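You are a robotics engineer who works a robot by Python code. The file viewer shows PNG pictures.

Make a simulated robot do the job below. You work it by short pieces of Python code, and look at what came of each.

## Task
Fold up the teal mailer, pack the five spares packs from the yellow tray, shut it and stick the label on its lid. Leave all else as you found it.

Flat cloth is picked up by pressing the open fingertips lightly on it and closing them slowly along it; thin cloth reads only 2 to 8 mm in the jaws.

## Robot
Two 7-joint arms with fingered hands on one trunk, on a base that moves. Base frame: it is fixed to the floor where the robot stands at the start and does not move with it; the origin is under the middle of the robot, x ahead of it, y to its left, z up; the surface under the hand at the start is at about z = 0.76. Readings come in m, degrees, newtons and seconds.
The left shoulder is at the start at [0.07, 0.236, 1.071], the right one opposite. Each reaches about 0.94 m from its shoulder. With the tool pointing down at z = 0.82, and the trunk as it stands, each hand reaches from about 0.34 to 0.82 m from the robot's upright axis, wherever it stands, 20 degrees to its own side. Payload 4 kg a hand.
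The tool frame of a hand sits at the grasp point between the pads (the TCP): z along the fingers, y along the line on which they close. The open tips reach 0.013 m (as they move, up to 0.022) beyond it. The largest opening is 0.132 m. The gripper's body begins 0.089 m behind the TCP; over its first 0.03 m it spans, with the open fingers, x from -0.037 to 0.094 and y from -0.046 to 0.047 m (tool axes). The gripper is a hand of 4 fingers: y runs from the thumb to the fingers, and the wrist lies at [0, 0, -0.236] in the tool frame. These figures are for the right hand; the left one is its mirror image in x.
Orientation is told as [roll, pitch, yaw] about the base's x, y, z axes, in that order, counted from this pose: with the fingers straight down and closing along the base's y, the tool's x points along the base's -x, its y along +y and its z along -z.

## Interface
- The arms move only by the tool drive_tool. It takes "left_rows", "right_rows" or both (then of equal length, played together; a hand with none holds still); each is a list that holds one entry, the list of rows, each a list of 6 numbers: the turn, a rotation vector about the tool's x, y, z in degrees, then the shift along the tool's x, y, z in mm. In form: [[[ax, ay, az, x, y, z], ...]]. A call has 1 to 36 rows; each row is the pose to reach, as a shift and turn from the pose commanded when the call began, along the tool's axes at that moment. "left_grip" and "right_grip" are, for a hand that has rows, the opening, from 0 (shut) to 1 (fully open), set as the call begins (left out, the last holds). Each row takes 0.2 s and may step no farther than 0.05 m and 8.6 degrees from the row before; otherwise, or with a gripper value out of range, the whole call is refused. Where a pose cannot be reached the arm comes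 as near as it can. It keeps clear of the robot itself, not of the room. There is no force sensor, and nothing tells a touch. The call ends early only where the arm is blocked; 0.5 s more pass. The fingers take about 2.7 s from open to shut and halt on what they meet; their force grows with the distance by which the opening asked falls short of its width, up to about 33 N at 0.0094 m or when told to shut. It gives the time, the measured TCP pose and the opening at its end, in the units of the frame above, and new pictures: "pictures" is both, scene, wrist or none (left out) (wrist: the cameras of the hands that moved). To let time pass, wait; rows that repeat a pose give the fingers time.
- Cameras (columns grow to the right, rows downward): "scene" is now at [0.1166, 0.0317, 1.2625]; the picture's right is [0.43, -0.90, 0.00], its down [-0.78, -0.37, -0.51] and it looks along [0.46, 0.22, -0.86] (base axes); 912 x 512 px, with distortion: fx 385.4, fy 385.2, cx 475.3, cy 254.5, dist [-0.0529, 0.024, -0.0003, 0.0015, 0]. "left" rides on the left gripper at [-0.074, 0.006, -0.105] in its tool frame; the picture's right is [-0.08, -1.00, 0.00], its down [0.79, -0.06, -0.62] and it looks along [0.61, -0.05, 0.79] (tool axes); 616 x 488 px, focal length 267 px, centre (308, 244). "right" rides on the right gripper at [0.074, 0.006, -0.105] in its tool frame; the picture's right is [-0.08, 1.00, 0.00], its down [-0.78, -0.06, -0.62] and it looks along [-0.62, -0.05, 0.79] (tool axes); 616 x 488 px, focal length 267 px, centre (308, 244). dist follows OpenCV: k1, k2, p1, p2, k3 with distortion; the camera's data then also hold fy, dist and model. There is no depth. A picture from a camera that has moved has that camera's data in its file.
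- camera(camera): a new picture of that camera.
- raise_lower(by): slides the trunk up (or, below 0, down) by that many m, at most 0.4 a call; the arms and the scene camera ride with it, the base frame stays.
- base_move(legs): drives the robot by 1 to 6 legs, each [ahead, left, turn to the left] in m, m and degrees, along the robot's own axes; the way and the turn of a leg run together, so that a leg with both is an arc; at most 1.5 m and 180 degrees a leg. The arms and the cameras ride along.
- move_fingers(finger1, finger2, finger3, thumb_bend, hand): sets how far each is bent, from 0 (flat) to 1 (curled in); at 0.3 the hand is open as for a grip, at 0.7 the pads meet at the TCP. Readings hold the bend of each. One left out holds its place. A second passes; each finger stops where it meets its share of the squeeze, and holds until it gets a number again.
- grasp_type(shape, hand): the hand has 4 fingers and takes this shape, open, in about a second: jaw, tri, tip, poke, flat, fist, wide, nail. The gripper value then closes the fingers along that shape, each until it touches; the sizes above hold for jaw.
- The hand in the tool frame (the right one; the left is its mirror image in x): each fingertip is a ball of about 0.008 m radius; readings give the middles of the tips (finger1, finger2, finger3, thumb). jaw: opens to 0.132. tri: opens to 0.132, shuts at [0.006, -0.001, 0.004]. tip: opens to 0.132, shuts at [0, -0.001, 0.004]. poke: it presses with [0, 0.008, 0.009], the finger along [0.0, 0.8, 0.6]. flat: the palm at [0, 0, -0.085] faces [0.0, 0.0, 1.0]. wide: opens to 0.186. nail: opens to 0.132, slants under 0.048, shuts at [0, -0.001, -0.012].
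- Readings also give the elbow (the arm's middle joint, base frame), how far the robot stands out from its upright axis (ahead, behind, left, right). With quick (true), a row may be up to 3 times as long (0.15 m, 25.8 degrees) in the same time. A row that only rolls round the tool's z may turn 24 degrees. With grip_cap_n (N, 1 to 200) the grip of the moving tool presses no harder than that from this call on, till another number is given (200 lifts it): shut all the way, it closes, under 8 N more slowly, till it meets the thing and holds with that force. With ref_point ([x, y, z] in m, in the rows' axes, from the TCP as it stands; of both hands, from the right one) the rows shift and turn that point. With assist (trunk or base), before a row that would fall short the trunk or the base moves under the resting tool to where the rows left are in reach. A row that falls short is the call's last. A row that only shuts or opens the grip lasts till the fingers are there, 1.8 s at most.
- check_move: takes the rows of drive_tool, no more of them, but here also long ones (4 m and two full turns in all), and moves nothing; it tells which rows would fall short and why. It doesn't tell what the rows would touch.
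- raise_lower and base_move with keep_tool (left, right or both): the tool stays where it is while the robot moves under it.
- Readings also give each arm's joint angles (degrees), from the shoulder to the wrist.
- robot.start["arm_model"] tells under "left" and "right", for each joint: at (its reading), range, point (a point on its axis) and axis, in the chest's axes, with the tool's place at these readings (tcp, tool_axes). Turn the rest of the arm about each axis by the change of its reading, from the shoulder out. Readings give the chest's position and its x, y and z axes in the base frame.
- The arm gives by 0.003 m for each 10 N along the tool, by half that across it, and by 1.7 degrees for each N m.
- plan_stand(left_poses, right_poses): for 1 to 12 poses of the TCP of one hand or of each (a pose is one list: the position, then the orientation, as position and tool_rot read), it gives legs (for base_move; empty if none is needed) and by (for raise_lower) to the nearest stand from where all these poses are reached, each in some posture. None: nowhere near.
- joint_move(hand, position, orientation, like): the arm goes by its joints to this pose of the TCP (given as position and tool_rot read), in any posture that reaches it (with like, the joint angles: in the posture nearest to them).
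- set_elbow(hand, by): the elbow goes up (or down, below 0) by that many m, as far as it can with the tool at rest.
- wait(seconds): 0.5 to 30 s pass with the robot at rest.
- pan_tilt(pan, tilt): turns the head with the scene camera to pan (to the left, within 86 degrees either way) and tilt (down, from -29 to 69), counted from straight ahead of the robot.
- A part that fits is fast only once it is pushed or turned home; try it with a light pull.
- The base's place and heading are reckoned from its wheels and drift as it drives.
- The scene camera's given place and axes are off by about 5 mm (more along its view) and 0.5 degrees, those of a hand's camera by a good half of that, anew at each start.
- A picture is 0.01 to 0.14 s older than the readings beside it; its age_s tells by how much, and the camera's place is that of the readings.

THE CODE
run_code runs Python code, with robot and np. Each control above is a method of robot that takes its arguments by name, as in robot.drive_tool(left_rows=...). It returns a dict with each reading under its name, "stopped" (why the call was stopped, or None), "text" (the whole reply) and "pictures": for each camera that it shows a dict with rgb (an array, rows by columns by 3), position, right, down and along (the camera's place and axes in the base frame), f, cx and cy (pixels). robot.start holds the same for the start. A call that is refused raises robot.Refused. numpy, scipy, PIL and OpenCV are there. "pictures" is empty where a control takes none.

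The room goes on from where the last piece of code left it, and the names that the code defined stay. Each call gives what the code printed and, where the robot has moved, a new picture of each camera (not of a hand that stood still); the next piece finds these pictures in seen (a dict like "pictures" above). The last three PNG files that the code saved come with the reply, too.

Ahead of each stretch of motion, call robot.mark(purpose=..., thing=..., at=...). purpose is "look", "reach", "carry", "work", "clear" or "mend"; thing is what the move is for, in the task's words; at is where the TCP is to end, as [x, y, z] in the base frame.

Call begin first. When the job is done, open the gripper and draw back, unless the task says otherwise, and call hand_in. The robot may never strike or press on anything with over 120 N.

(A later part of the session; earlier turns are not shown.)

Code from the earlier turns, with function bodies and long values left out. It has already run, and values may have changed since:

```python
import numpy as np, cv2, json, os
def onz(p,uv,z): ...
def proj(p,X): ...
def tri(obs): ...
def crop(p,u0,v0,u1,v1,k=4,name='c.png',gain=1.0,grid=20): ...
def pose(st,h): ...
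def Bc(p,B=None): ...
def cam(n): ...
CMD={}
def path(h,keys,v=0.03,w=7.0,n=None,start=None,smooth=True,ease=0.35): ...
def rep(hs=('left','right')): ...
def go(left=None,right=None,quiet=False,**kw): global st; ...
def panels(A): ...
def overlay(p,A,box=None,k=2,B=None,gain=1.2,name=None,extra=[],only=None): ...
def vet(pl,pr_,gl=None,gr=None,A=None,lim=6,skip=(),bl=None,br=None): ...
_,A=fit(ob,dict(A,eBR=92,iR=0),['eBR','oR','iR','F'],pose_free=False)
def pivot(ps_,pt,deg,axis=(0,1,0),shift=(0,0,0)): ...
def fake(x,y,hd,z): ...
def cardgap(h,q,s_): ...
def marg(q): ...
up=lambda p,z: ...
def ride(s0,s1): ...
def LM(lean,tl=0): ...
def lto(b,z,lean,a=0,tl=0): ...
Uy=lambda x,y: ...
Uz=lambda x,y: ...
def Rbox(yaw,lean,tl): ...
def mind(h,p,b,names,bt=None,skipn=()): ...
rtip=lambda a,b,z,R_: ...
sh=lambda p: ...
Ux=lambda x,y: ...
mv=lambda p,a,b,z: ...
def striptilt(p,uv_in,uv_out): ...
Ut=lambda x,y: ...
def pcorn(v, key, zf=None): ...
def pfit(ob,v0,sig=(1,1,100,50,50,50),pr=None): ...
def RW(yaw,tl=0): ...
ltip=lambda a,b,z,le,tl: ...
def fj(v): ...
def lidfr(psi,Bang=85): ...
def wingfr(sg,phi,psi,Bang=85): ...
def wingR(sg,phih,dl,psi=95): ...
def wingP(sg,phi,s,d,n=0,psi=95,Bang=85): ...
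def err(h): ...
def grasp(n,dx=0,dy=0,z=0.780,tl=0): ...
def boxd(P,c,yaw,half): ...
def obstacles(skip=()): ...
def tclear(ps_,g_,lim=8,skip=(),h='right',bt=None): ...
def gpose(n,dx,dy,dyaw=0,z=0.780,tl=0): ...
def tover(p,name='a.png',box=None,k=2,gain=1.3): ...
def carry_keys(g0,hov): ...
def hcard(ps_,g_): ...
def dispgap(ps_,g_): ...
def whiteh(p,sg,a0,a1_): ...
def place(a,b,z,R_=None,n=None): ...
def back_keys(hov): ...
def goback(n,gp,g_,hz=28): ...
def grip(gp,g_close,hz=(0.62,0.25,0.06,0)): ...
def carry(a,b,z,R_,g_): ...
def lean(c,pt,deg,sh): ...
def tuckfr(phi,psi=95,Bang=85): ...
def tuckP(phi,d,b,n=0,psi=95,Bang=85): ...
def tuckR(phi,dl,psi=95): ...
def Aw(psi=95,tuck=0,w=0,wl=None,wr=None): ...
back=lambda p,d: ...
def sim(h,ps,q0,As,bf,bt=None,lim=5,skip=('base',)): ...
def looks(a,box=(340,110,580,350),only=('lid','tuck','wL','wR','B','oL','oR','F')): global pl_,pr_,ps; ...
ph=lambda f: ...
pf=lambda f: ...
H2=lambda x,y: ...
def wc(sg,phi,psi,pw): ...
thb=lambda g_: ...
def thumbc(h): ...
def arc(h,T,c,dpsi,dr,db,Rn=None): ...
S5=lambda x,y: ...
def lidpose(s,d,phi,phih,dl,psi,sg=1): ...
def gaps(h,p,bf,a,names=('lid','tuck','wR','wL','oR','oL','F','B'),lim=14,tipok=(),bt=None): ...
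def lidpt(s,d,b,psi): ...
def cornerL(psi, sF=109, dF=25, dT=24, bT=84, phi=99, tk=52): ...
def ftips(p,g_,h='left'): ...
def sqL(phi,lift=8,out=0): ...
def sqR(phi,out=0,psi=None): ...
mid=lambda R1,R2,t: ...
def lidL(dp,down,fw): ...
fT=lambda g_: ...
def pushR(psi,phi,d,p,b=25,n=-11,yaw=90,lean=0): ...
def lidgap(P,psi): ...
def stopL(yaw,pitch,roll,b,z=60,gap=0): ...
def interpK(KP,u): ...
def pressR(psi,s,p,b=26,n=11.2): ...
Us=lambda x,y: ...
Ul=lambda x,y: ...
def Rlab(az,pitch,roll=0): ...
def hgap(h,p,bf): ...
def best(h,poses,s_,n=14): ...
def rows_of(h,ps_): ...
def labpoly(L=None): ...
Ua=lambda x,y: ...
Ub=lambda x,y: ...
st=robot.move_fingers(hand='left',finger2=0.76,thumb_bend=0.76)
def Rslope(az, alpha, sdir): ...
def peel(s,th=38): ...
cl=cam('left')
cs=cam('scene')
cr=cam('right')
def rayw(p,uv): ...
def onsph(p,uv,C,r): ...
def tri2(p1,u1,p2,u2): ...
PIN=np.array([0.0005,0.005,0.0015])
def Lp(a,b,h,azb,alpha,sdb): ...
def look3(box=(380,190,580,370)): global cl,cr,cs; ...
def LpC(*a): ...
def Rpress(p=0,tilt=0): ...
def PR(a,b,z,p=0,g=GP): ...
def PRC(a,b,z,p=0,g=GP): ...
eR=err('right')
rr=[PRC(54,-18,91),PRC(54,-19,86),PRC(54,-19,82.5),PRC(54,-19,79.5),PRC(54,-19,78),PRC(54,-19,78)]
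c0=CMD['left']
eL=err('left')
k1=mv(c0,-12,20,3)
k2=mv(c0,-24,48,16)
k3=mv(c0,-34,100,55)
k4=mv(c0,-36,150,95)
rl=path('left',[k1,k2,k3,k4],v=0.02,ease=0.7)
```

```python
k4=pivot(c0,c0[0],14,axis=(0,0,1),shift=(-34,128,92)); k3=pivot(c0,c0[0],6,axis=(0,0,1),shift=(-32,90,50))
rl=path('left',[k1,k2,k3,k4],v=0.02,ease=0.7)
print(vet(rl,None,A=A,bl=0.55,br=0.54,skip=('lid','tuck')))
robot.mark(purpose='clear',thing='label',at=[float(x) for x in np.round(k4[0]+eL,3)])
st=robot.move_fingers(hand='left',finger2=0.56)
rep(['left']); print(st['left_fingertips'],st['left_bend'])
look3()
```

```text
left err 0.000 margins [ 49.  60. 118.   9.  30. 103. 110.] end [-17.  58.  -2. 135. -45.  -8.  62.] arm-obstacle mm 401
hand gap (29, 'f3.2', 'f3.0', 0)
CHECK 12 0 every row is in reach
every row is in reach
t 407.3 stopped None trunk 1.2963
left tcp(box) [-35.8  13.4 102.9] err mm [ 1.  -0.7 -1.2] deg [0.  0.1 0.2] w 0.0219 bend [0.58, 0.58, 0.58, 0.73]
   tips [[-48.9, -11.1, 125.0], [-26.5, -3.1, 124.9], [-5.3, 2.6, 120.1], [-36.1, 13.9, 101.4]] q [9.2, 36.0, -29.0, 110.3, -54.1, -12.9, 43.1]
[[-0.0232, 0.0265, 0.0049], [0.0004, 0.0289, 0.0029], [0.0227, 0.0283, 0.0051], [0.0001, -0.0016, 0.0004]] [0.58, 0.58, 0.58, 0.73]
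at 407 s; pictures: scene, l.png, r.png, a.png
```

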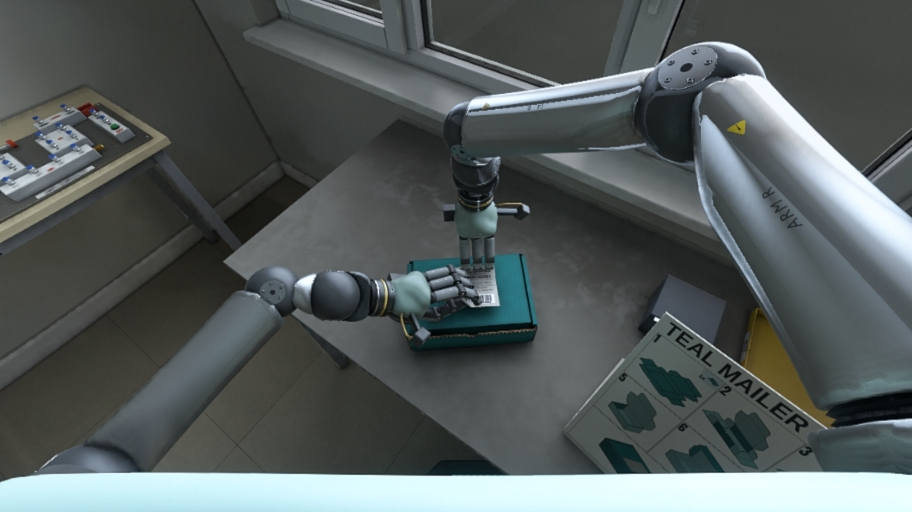

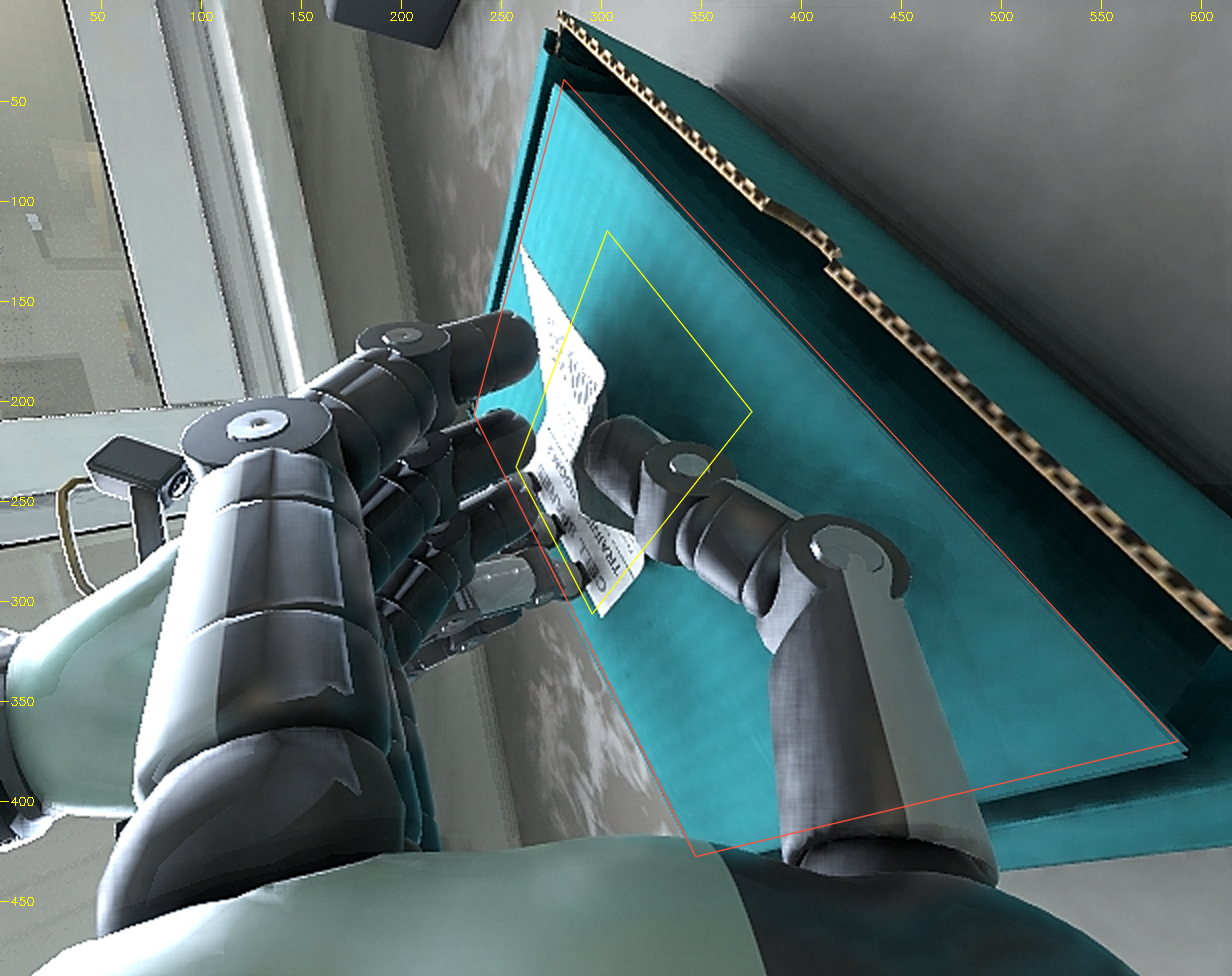

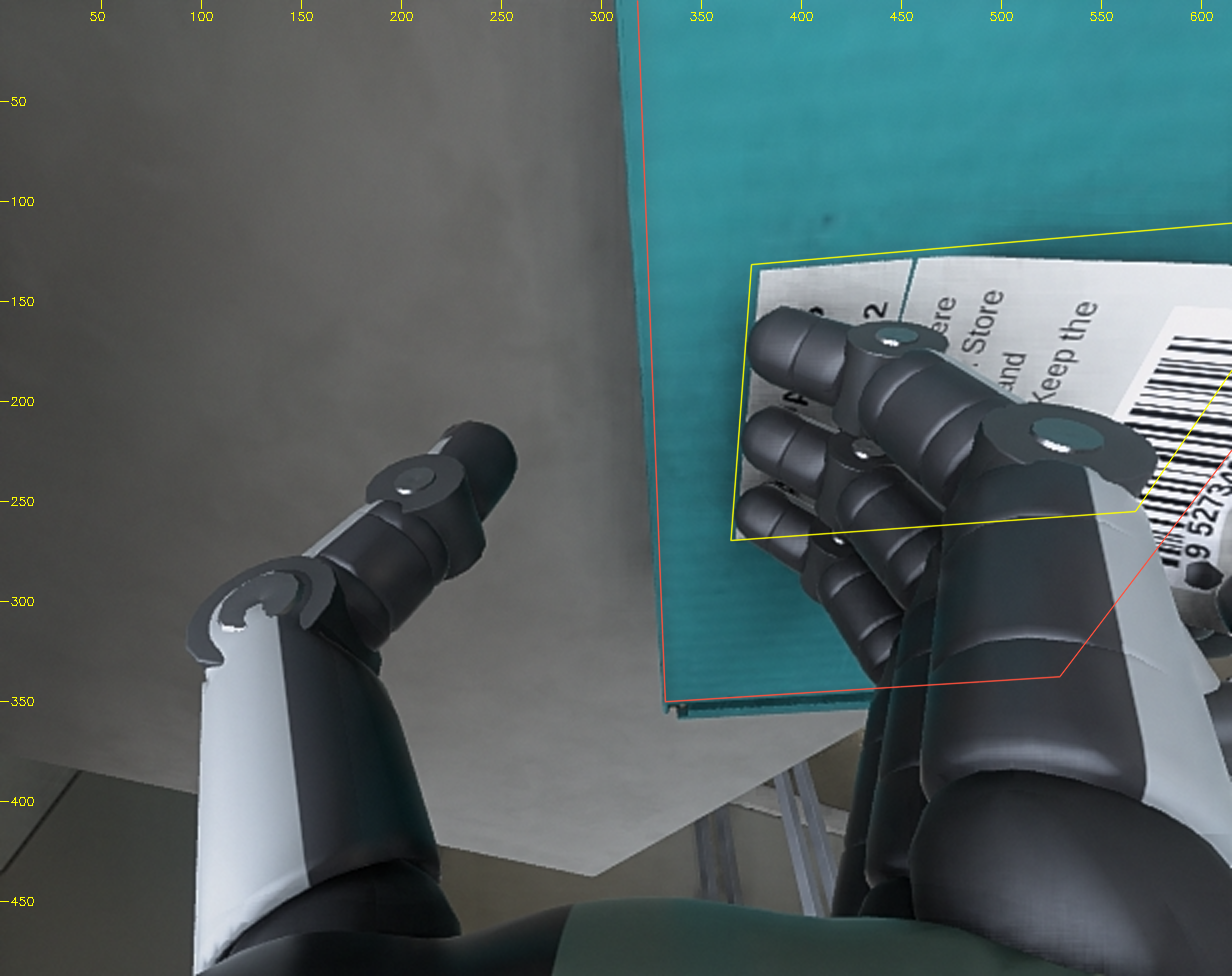

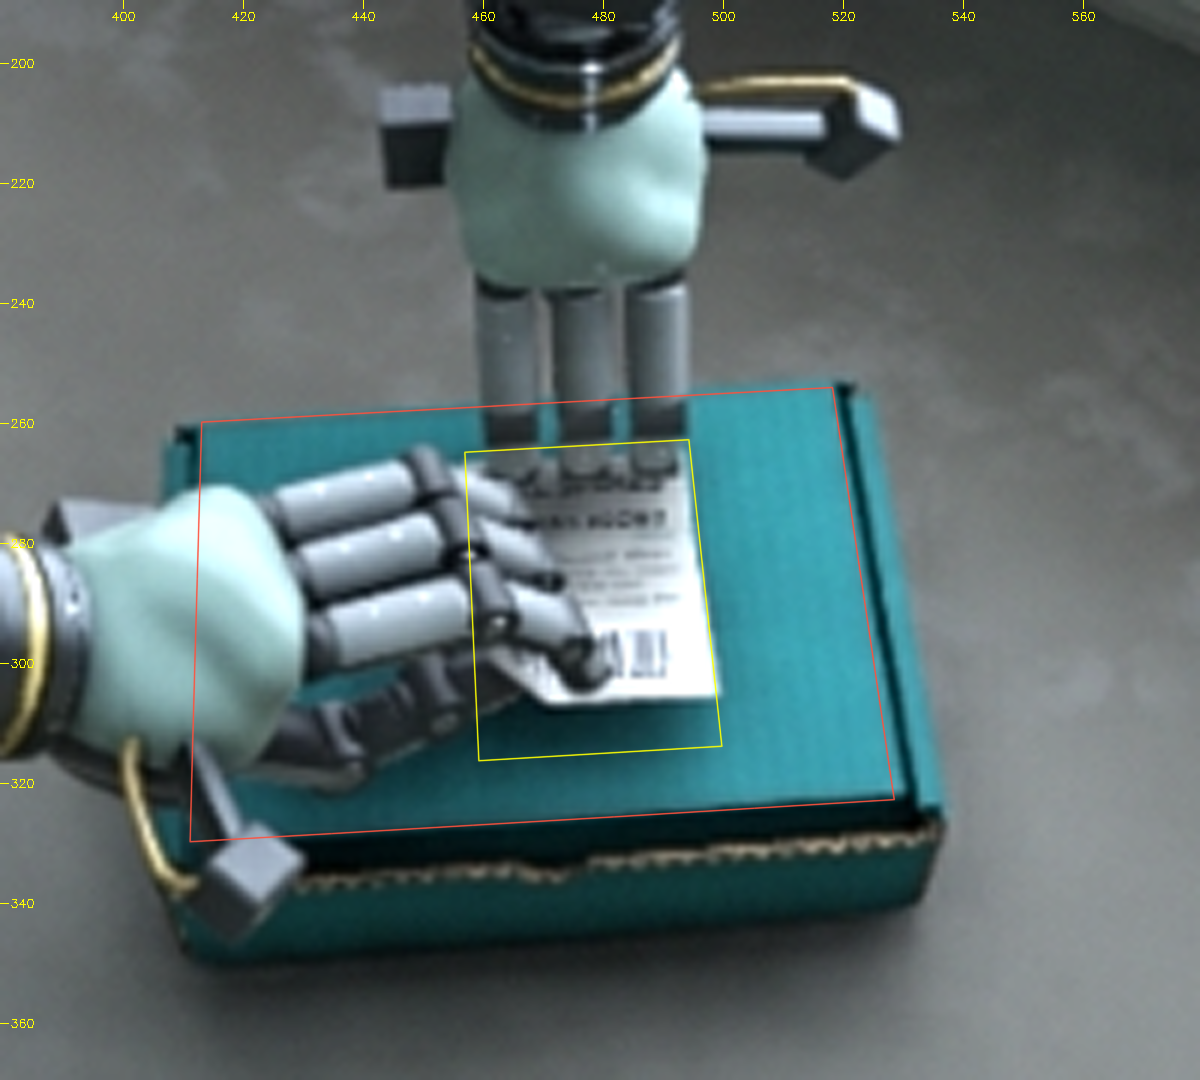

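```python
rl=path('left',[mv(c0,-8,14,0),mv(c0,-15,30,3)],v=0.007,ease=0.3)
for p in rl: print(np.round(Bc(p[0]+eL+p[1]@PIN)),gaps('left',(p[0]+eL,p[1]),0.58,A,lim=20,bt=0.73))
go(left=rl)
print(st['left_fingertips'],st['left_bend'])
look3()
```

```text
[-36.  14. 106.] {'lid': ('th.1', 6.6), 'tuck': ('th.0', 14.1)}
[-39.  19. 106.] {'lid': ('th.1', 6.6), 'tuck': ('th.0', 13.0), 'F': ('th.0', 19.5)}
[-42.  25. 106.] {'lid': ('th.1', 6.7), 'tuck': ('th.0', 12.0), 'F': ('th.0', 17.3)}
[-45.  30. 107.] {'lid': ('th.1', 7.4), 'tuck': ('th.1', 11.9), 'wL': ('th.0', 18.2), 'F': ('th.0', 16.0)}
[-47.  36. 108.] {'lid': ('th.1', 8.6), 'tuck': ('th.1', 12.4), 'wL': ('th.0', 16.9), 'F': ('th.0', 15.5)}
[-49.  40. 109.] {'lid': ('th.1', 9.8), 'tuck': ('th.1', 13.1), 'wL': ('th.0', 16.7), 'oL': ('th.0', 18.4), 'F': ('th.0', 15.6)}
t 409.0 stopped None trunk 1.2961
left tcp(box) [-50.3  41.7 107.2] err mm [ 1.4 -2.4  0.1] deg [0.  0.1 0.2] w 0.0219 bend [0.58, 0.56, 0.58, 0.73]
   tips [[-63.4, 17.1, 129.3], [-41.1, 23.4, 131.3], [-19.8, 30.8, 124.4], [-50.6, 42.2, 105.7]] q [5.3, 40.6, -26.0, 113.6, -53.8, -9.9, 43.5]
[[-0.0232, 0.0265, 0.0049], [-0.0006, 0.0315, 0.0031], [0.0227, 0.0283, 0.0051], [0.0001, -0.0016, 0.0004]] [0.58, 0.56, 0.58, 0.73]
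at 409 s; pictures: scene, left, l.png, r.png, a.png
```

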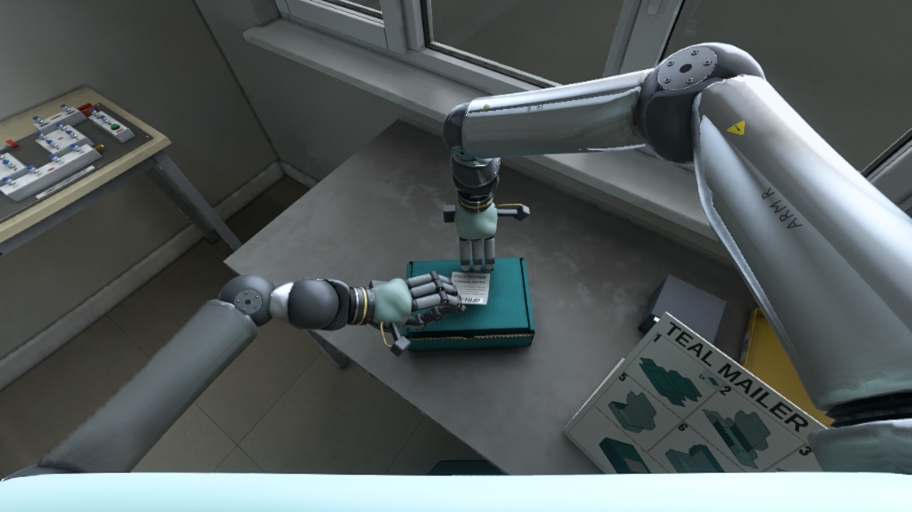

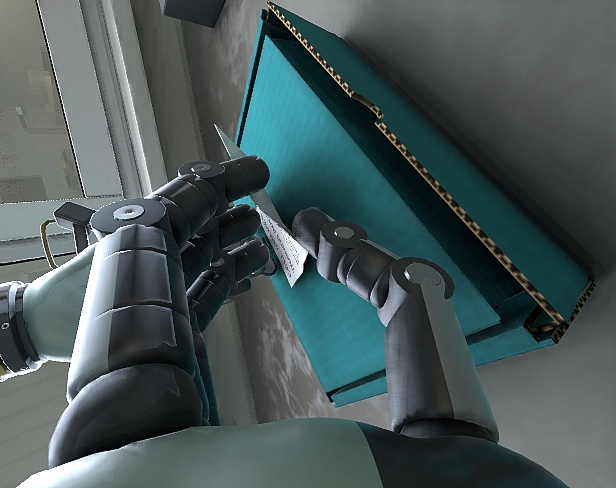

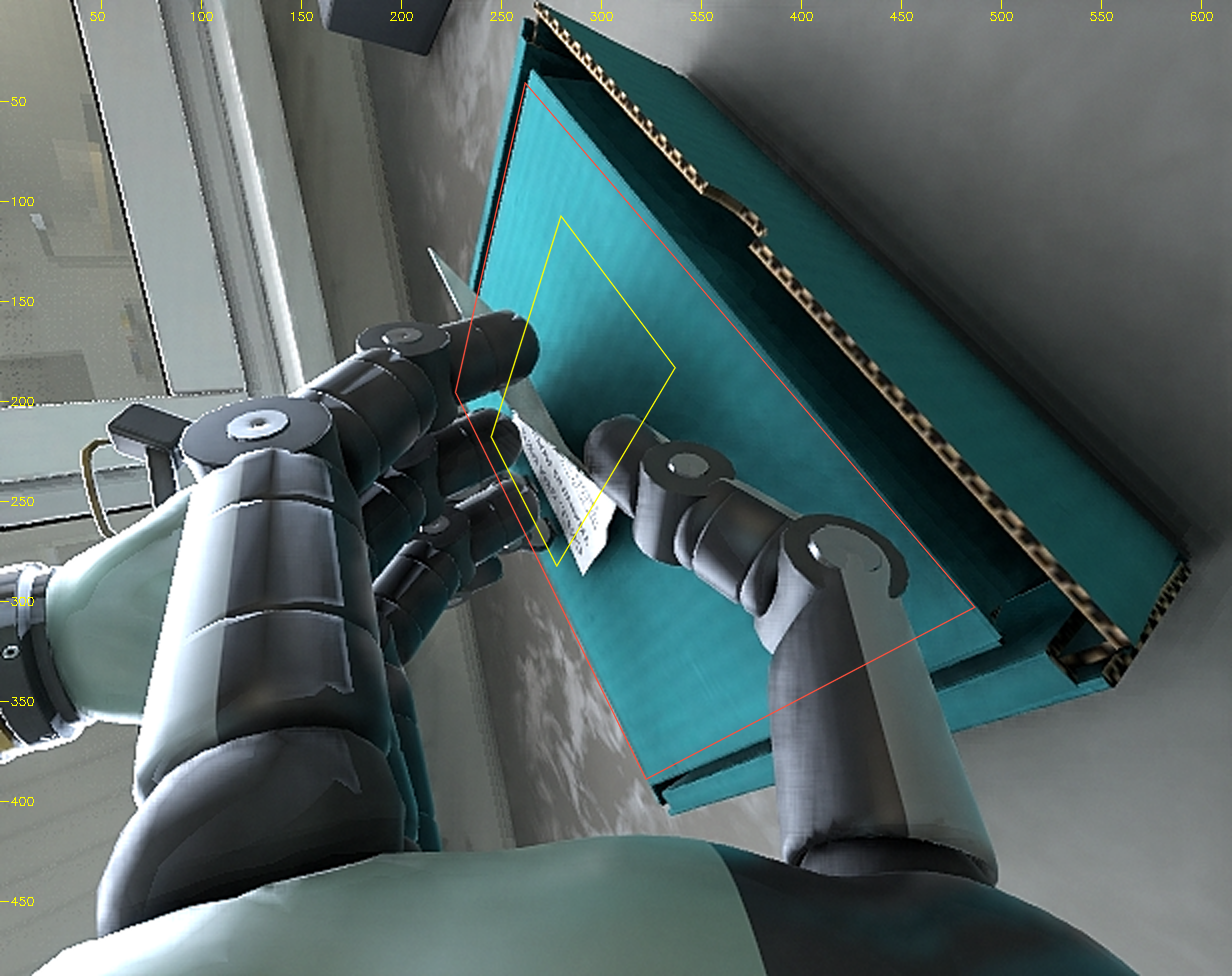

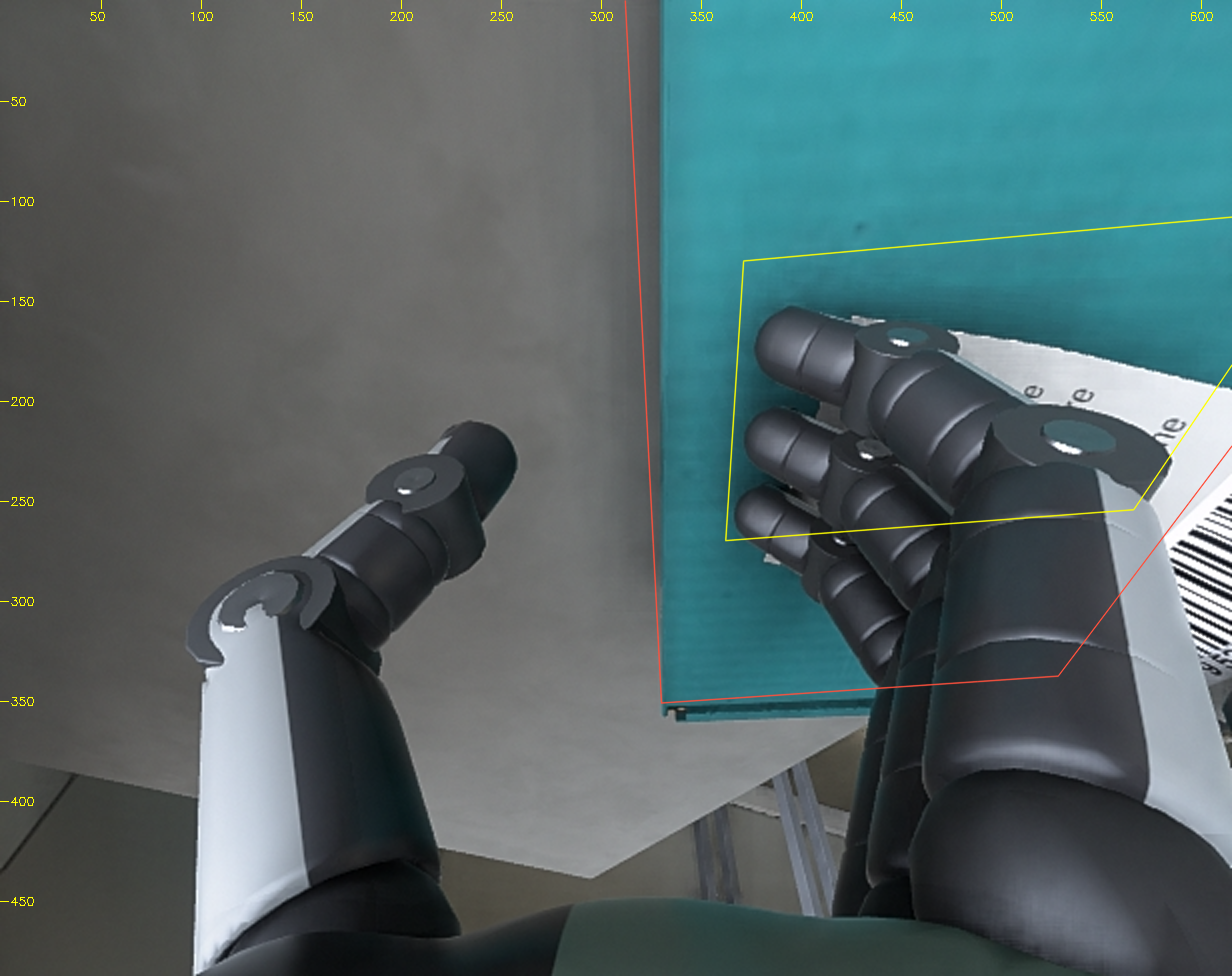

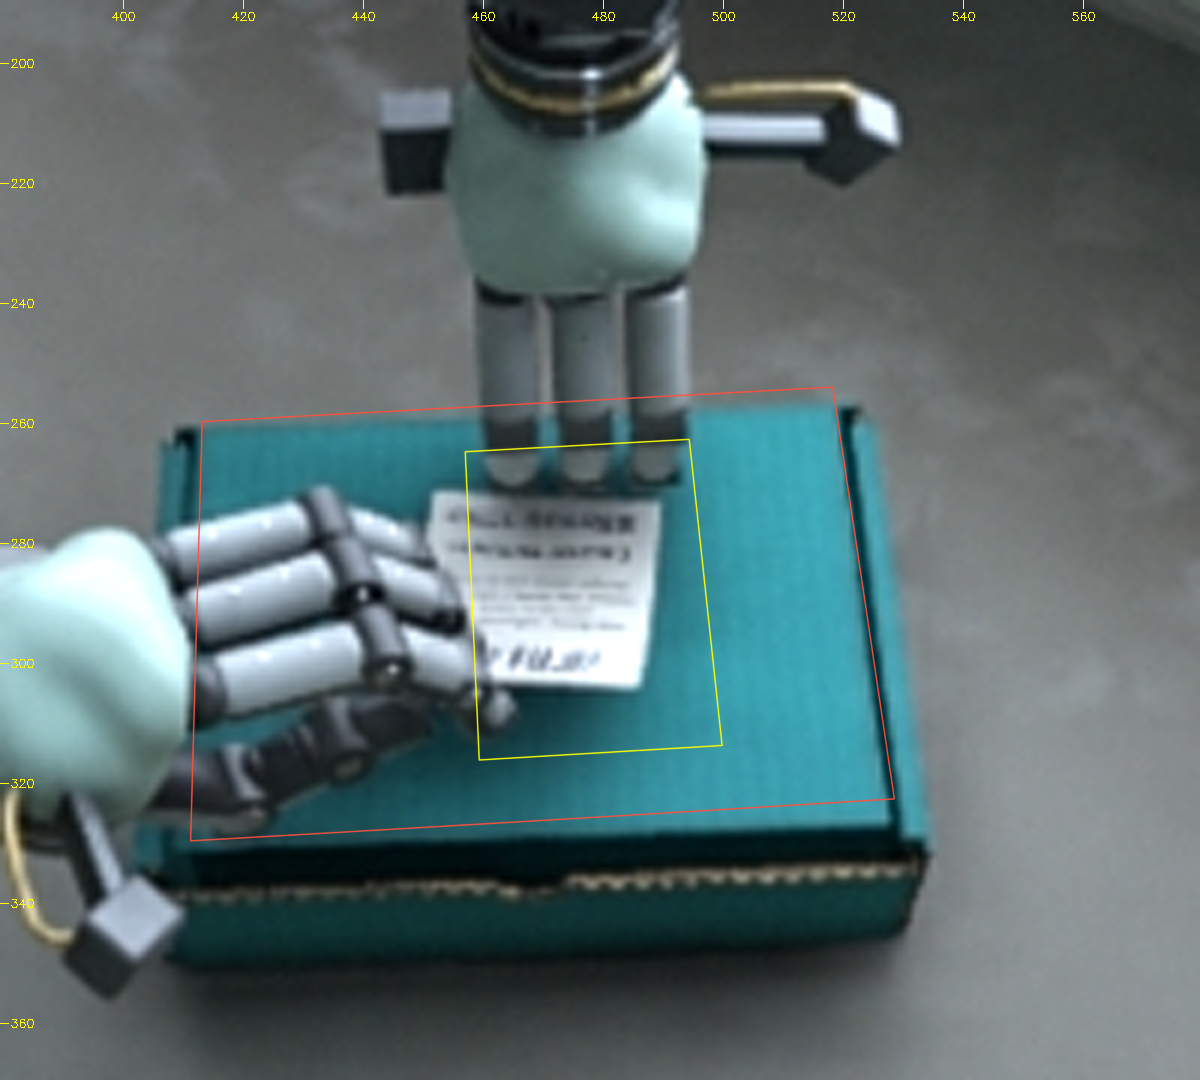

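```python
crop(cl,200,110,360,310,6,'l.png',1.5); crop(cr,470,150,616,400,5,'r.png',1.2); crop(cs,420,250,510,330,12,'a.png',1.8)
rep(['left','right']); print(st['right_fingertips'],st['right_bend'])
```

```text
t 409.0 stopped None trunk 1.2961
left tcp(box) [-50.3  41.7 107.2] err mm [ 1.4 -2.4  0.1] deg [0.  0.1 0.2] w 0.0219 bend [0.58, 0.56, 0.58, 0.73]
   tips [[-63.4, 17.1, 129.3], [-41.1, 23.4, 131.3], [-19.8, 30.8, 124.4], [-50.6, 42.2, 105.7]] q [5.3, 40.6, -26.0, 113.6, -53.8, -9.9, 43.5]
right tcp(box) [ 87.1 -19.2  86.6] err mm [-1.5  1.1  4.7] deg [ 0.1  0.7 -0. ] w 0.0534 bend [0.53, 0.54, 0.54, 0.54]
   tips [[50.8, -42.3, 82.1], [52.2, -19.1, 82.4], [52.9, 3.8, 82.4], [122.9, -19.1, 82.2]] q [93.3, -2.2, -126.2, 66.0, -57.3, 17.6, -21.4]
[[0.0231, 0.0362, 0.0049], [-0.0001, 0.0348, 0.0046], [-0.023, 0.0341, 0.0047], [-0.0001, -0.0359, 0.004]] [0.53, 0.54, 0.54, 0.54]
at 409 s; pictures: l.png, r.png, a.png
```

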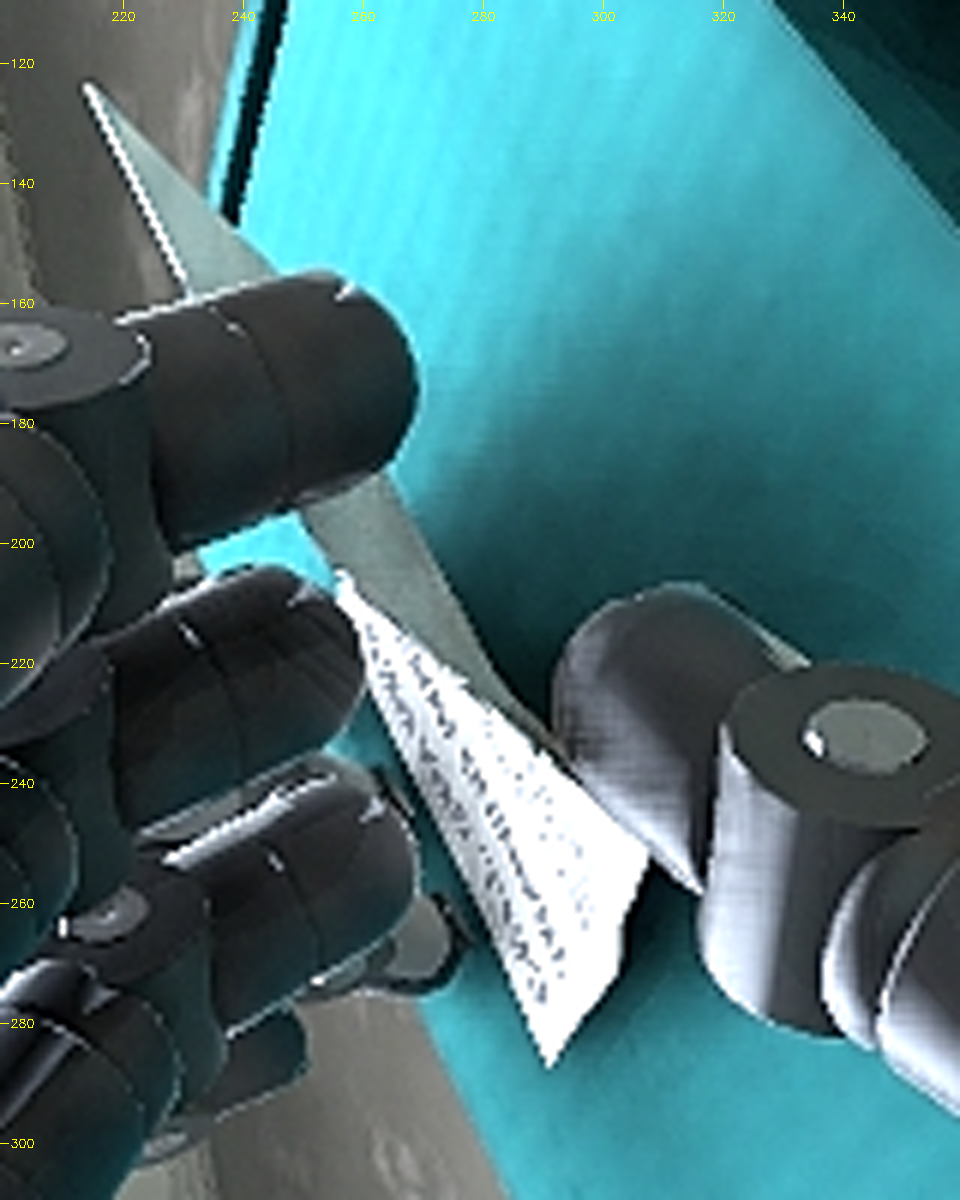

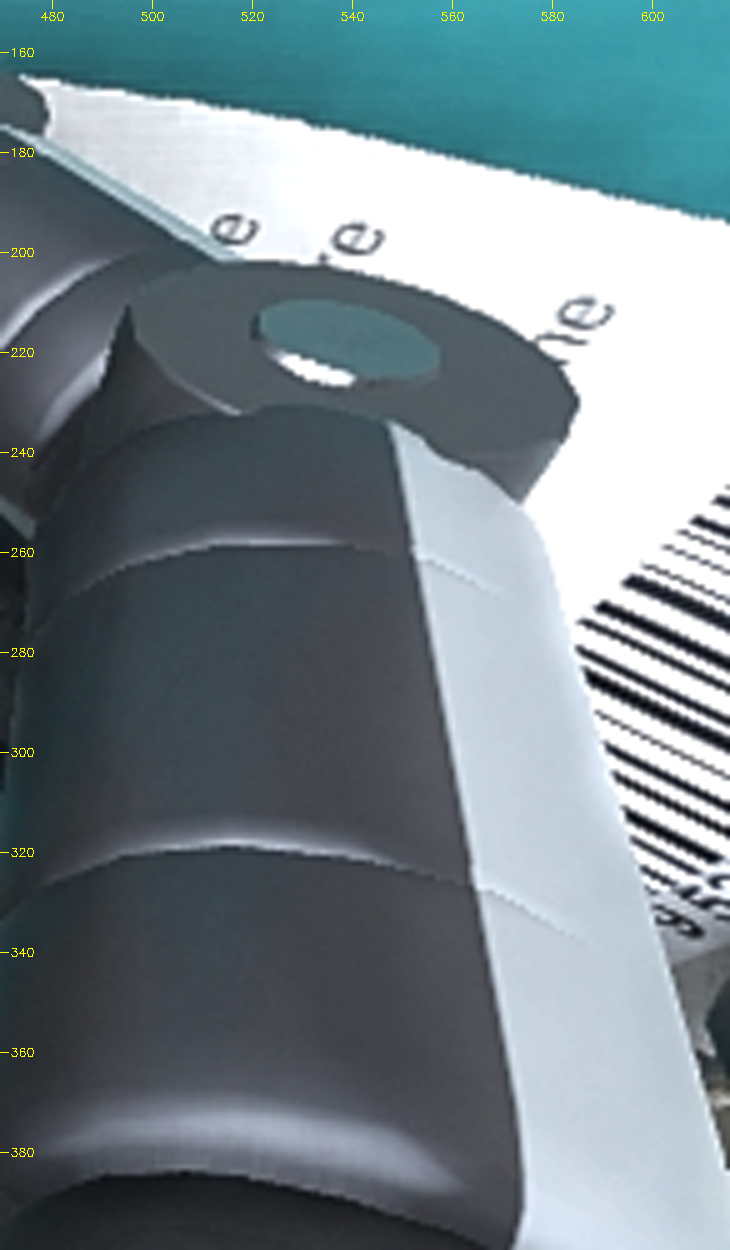

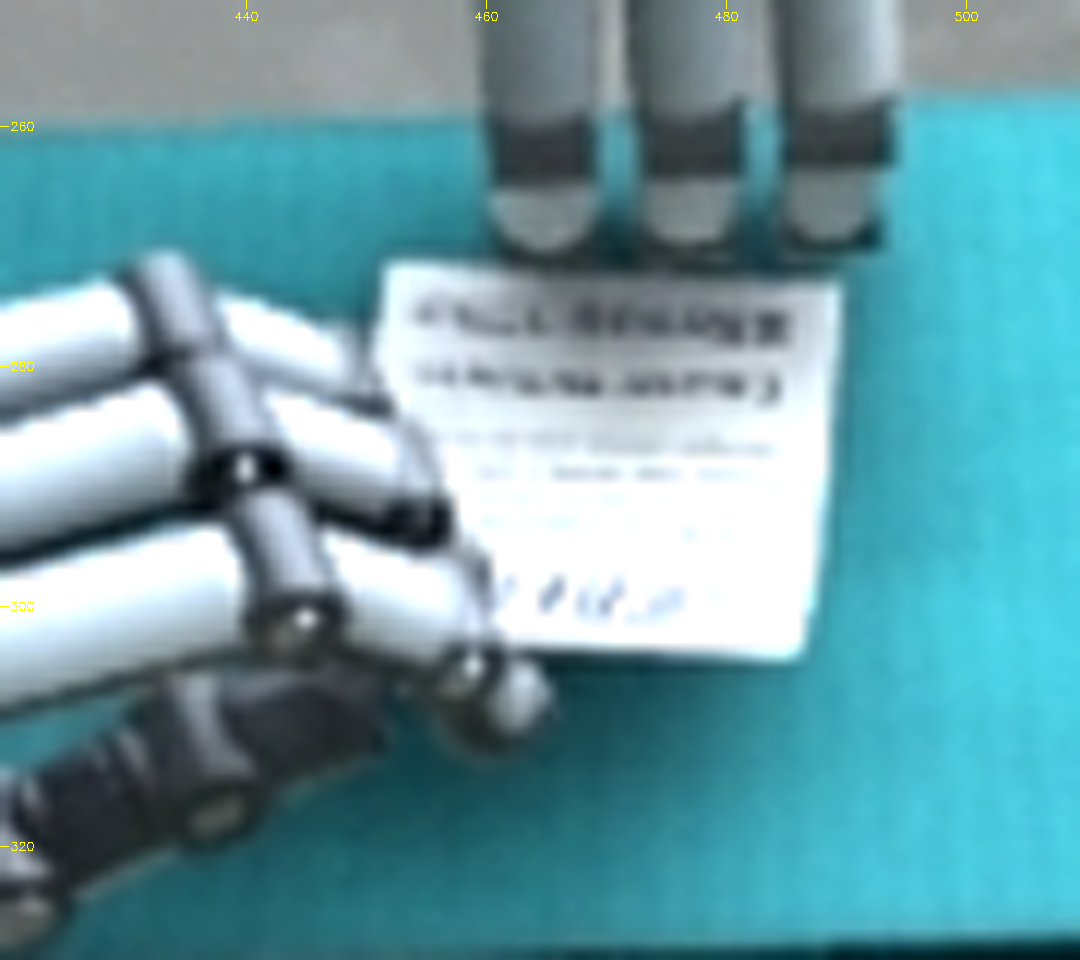

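```python
pl=pose(st,'left'); Tt=pl[0]+pl[1]@np.array(st['left_fingertips'][3]); print('thumb',np.round(Bc(Tt),1),proj(cl,Tt))
C={}
for nm,obs in (('FR',[(cr,(425,157)),(cs,(489.6,273.2)),(cl,(255.5,205))]),('FR2',[(cr,(425,157)),(cs,(489.6,273.2))]),('FL',[(cr,(381,280)),(cl,(291,287)),(cs,(451.5,271.3))]),('NR',[(cl,(214,124)),(cs,(486.3,304.3))])):
    X,e=tri(obs); C[nm]=X; print(nm,np.round(Bc(X),1),e,round(np.linalg.norm(X-Tt)*1000,1))
print(np.linalg.norm(C['FR2']-C['NR']),np.linalg.norm(C['FR2']-C['FL']),np.linalg.norm(C['NR']-C['FL']))
c,v=rayw(cl,(307.3,252)); 
for t in np.arange(0.10,0.175,0.005):
    X=c+v*t; print(round(t,3),np.round(Bc(X),1),'dThumb',round(np.linalg.norm(X-Tt)*1000,1),'dNR',round(np.linalg.norm(X-C['NR'])*1000,1),'dFL',round(np.linalg.norm(X-C['FL'])*1000,1),'dFR',round(np.linalg.norm(X-C['FR2'])*1000,1))
```

```text
thumb [-50.6  42.2 105.7] [[312.0977 221.3495]]
FR [ 37.7 -45.8  75.5] [array([ 4.4, -4.5]), array([0.2, 0.3]), array([-0. ,  3.4])] 128.3
FR2 [ 38.9 -44.8  75.5] [array([ 1. , -1.9]), array([-0.3, -0.2])] 128.4
FL [50.2 31.2 73.2] [array([ 0.3, -0.3]), array([ 0.2, -0.7]), array([-0.3, -0.3])] 106.5
NR [-54.6 -29.4 127.7] [array([ 1.6, -4. ]), array([-0.5, -1.1])] 75.0
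0.10819736334627761 0.07679402184310859 0.132717445825597
0.1 [-59.7  62.1 124.2] dThumb 28.7 dNR 91.7 dFL 125.1 dFR 153.4
0.105 [-56.1  60.2 121.4] dThumb 24.5 dNR 89.8 dFL 120.3 dFR 148.8
0.11 [-52.4  58.2 118.6] dThumb 20.7 dNR 88.1 dFL 115.4 dFR 144.3
0.115 [-48.7  56.3 115.9] dThumb 17.5 dNR 86.7 dFL 110.6 dFR 139.7
0.12 [-45.1  54.4 113.1] dThumb 15.3 dNR 85.5 dFL 105.8 dFR 135.2
0.125 [-41.4  52.4 110.3] dThumb 14.5 dNR 84.7 dFL 101.1 dFR 130.8
0.13 [-37.7  50.5 107.5] dThumb 15.4 dNR 84.1 dFL 96.3 dFR 126.4
0.135 [-34.1  48.5 104.7] dThumb 17.8 dNR 83.8 dFL 91.6 dFR 122.0
0.14 [-30.4  46.6 101.9] dThumb 21.0 dNR 83.8 dFL 86.9 dFR 117.7
0.145 [-26.7  44.6  99.1] dThumb 24.9 dNR 84.1 dFL 82.3 dFR 113.4
0.15 [-23.1  42.7  96.4] dThumb 29.1 dNR 84.7 dFL 77.7 dFR 109.2
0.155 [-19.4  40.8  93.6] dThumb 33.5 dNR 85.6 dFL 73.1 dFR 105.1
0.16 [-15.7  38.8  90.8] dThumb 38.1 dNR 86.7 dFL 68.6 dFR 101.0
0.165 [-12.   36.9  88. ] dThumb 42.8 dNR 88.2 dFL 64.2 dFR 97.0
0.17 [-8.4 34.9 85.2] dThumb 47.5 dNR 89.9 dFL 59.9 dFR 93.2
at 409 s; pictures: none, as the robot has not moved
```

```python
old=(cl,cs,cr)
st=robot.wait(seconds=1.0)
rep(['left','right'])
cl=cam('left'); cs=cam('scene'); cr=cam('right')
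crop(cl,200,110,360,310,6,'l.png',1.5); crop(cr,340,120,616,400,4,'r.png',1.2); crop(cs,420,250,510,330,12,'a.png',1.8)
```

```text
t 410.1 stopped None trunk 1.2961
left tcp(box) [-50.1  41.5 107.2] err mm [ 1.7 -2.6  0.1] deg [0.  0.1 0.2] w 0.0217 bend [0.58, 0.56, 0.58, 0.72]
   tips [[-63.2, 16.9, 129.3], [-40.9, 23.2, 131.3], [-19.6, 30.7, 124.4], [-50.4, 42.0, 105.7]] q [5.4, 40.5, -26.0, 113.6, -53.8, -9.9, 43.5]
right tcp(box) [ 87.1 -19.3  86.6] err mm [-1.4  1.   4.7] deg [-0.2  0.9 -0.1] w 0.0531 bend [0.54, 0.54, 0.54, 0.54]
   tips [[51.4, -42.2, 82.1], [53.5, -19.5, 81.8], [53.0, 3.8, 82.4], [123.0, -19.3, 82.0]] q [93.3, -2.4, -126.3, 65.6, -57.5, 17.9, -21.4]
at 410 s; pictures: scene, l.png, r.png, a.png
```

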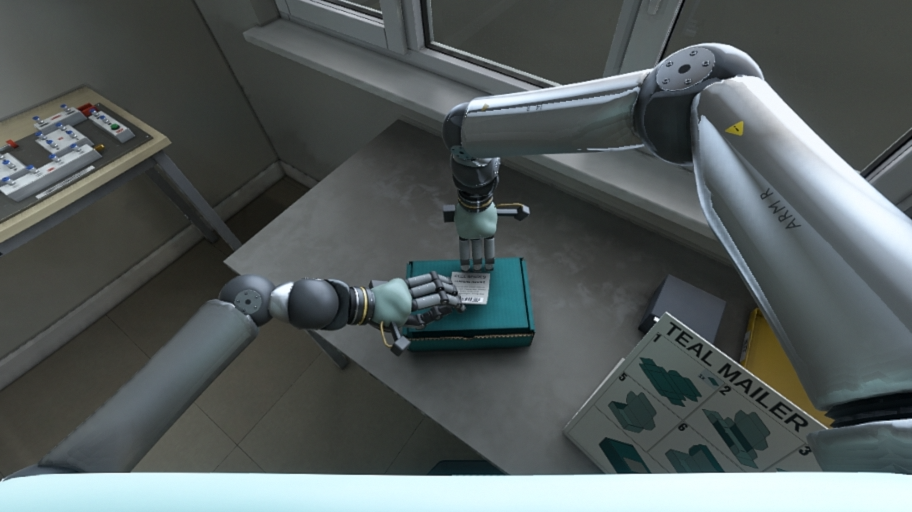

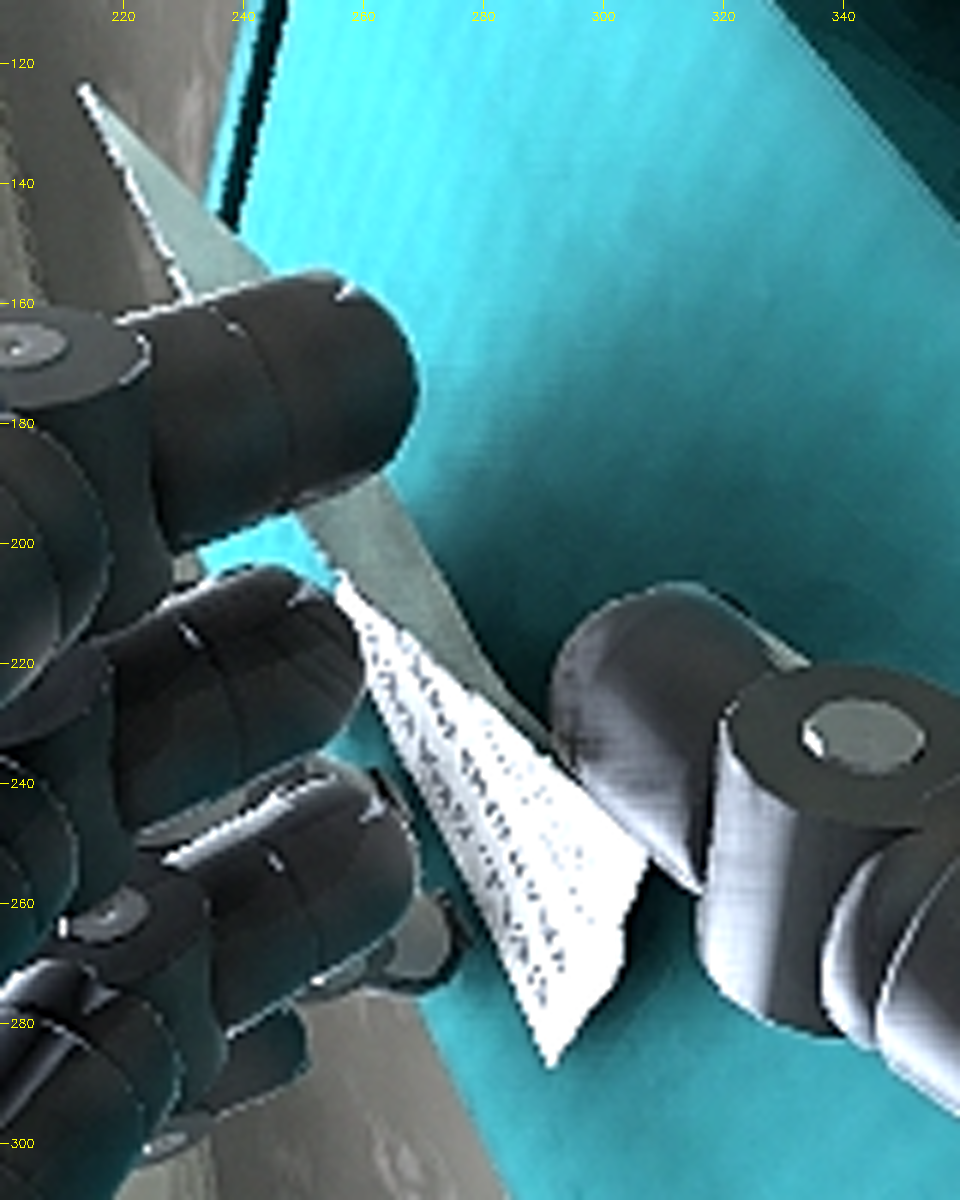

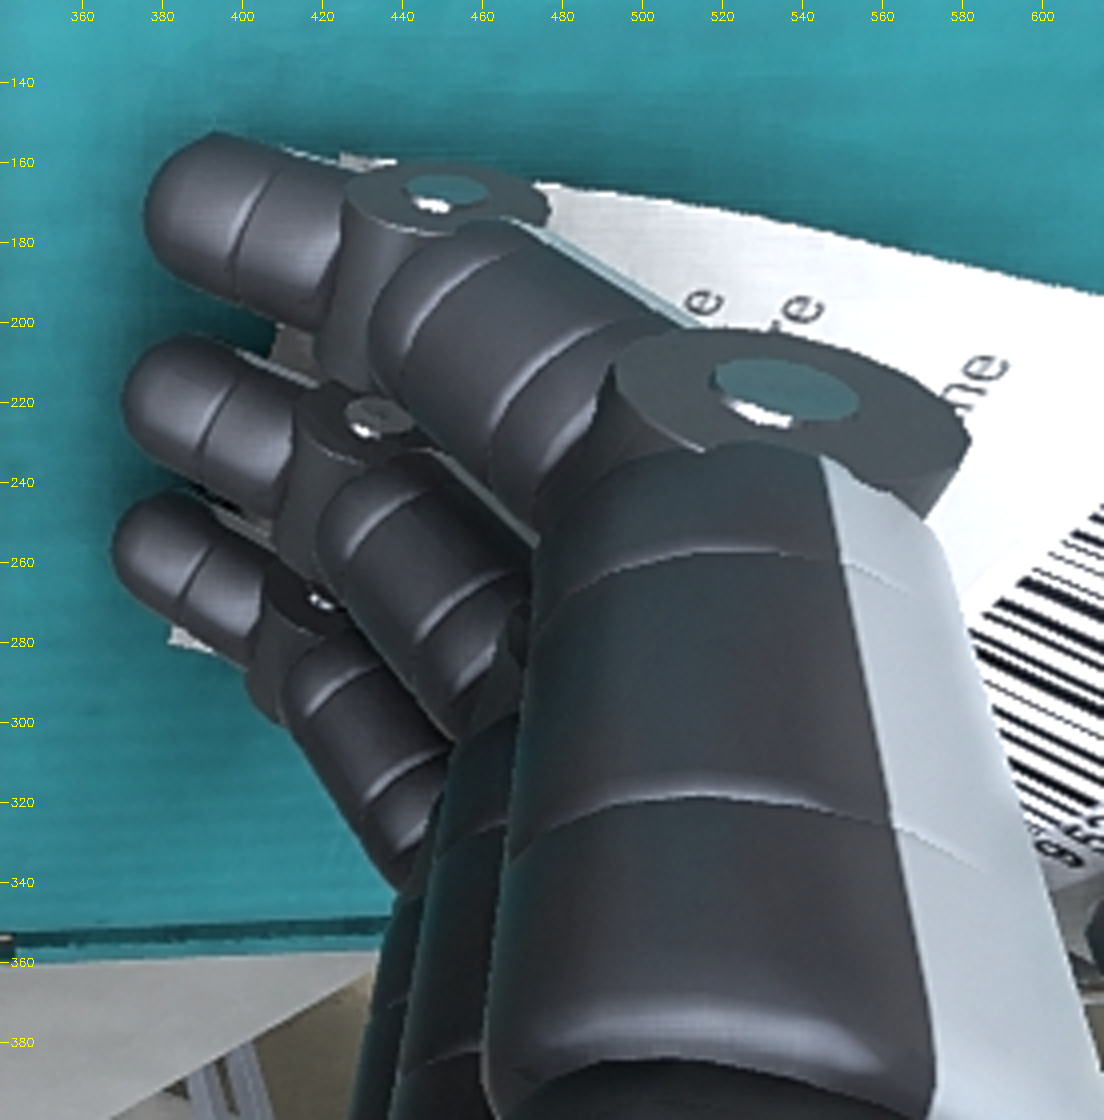

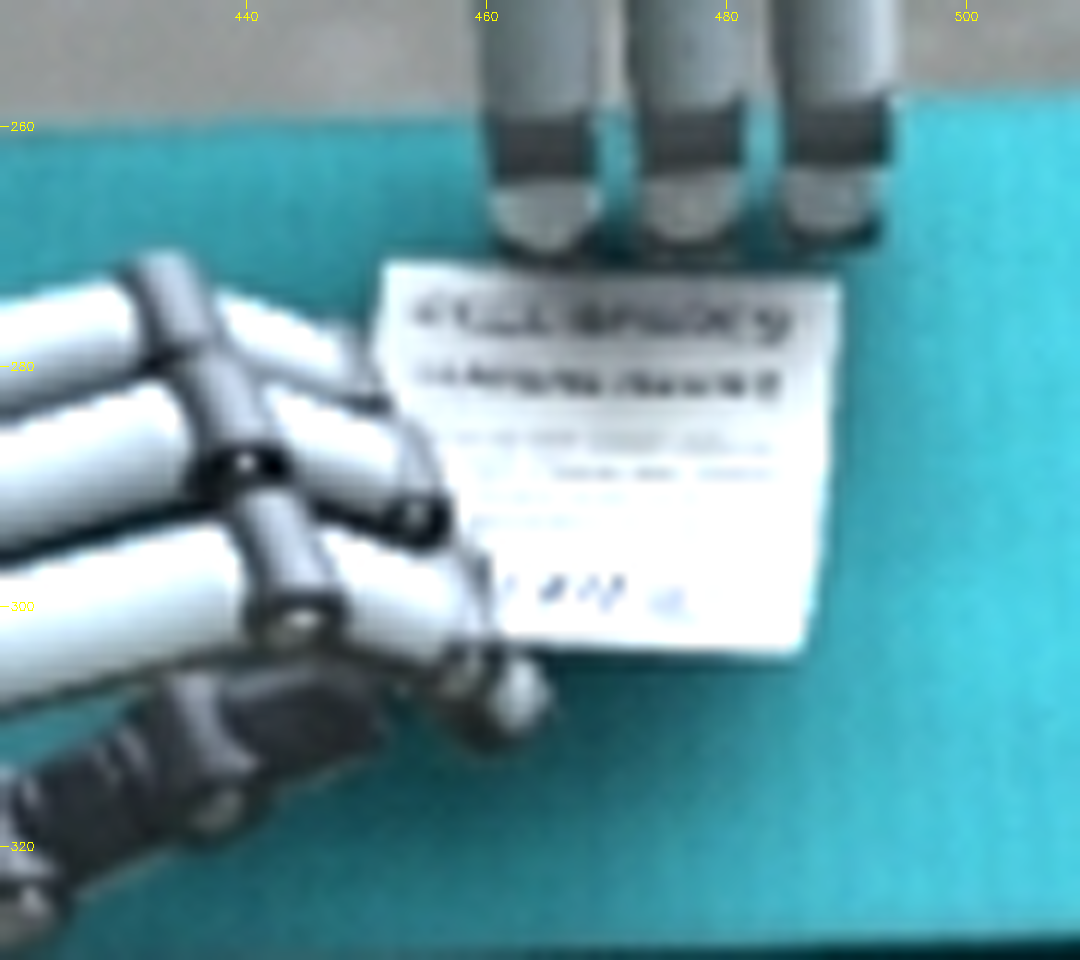

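```python
overlay(cl,A,None,2,name='l.png',gain=1.2,only=('lid','F'))
crop(cs,395,245,545,360,8,'a.png',1.6)
crop(cr,300,0,420,380,3,'r.png',1.2)
print(panels(A)['lid'][1])
```

```text
[(np.float64(151.2742764546194), np.float64(-108.92623921859489)), (np.float64(305.0374410405806), np.float64(-108.92623921859489)), (np.float64(305.0374410405806), np.float64(108.92623921859489)), (np.float64(151.2742764546194), np.float64(108.92623921859489))]
at 410 s; pictures: l.png, a.png, r.png
```

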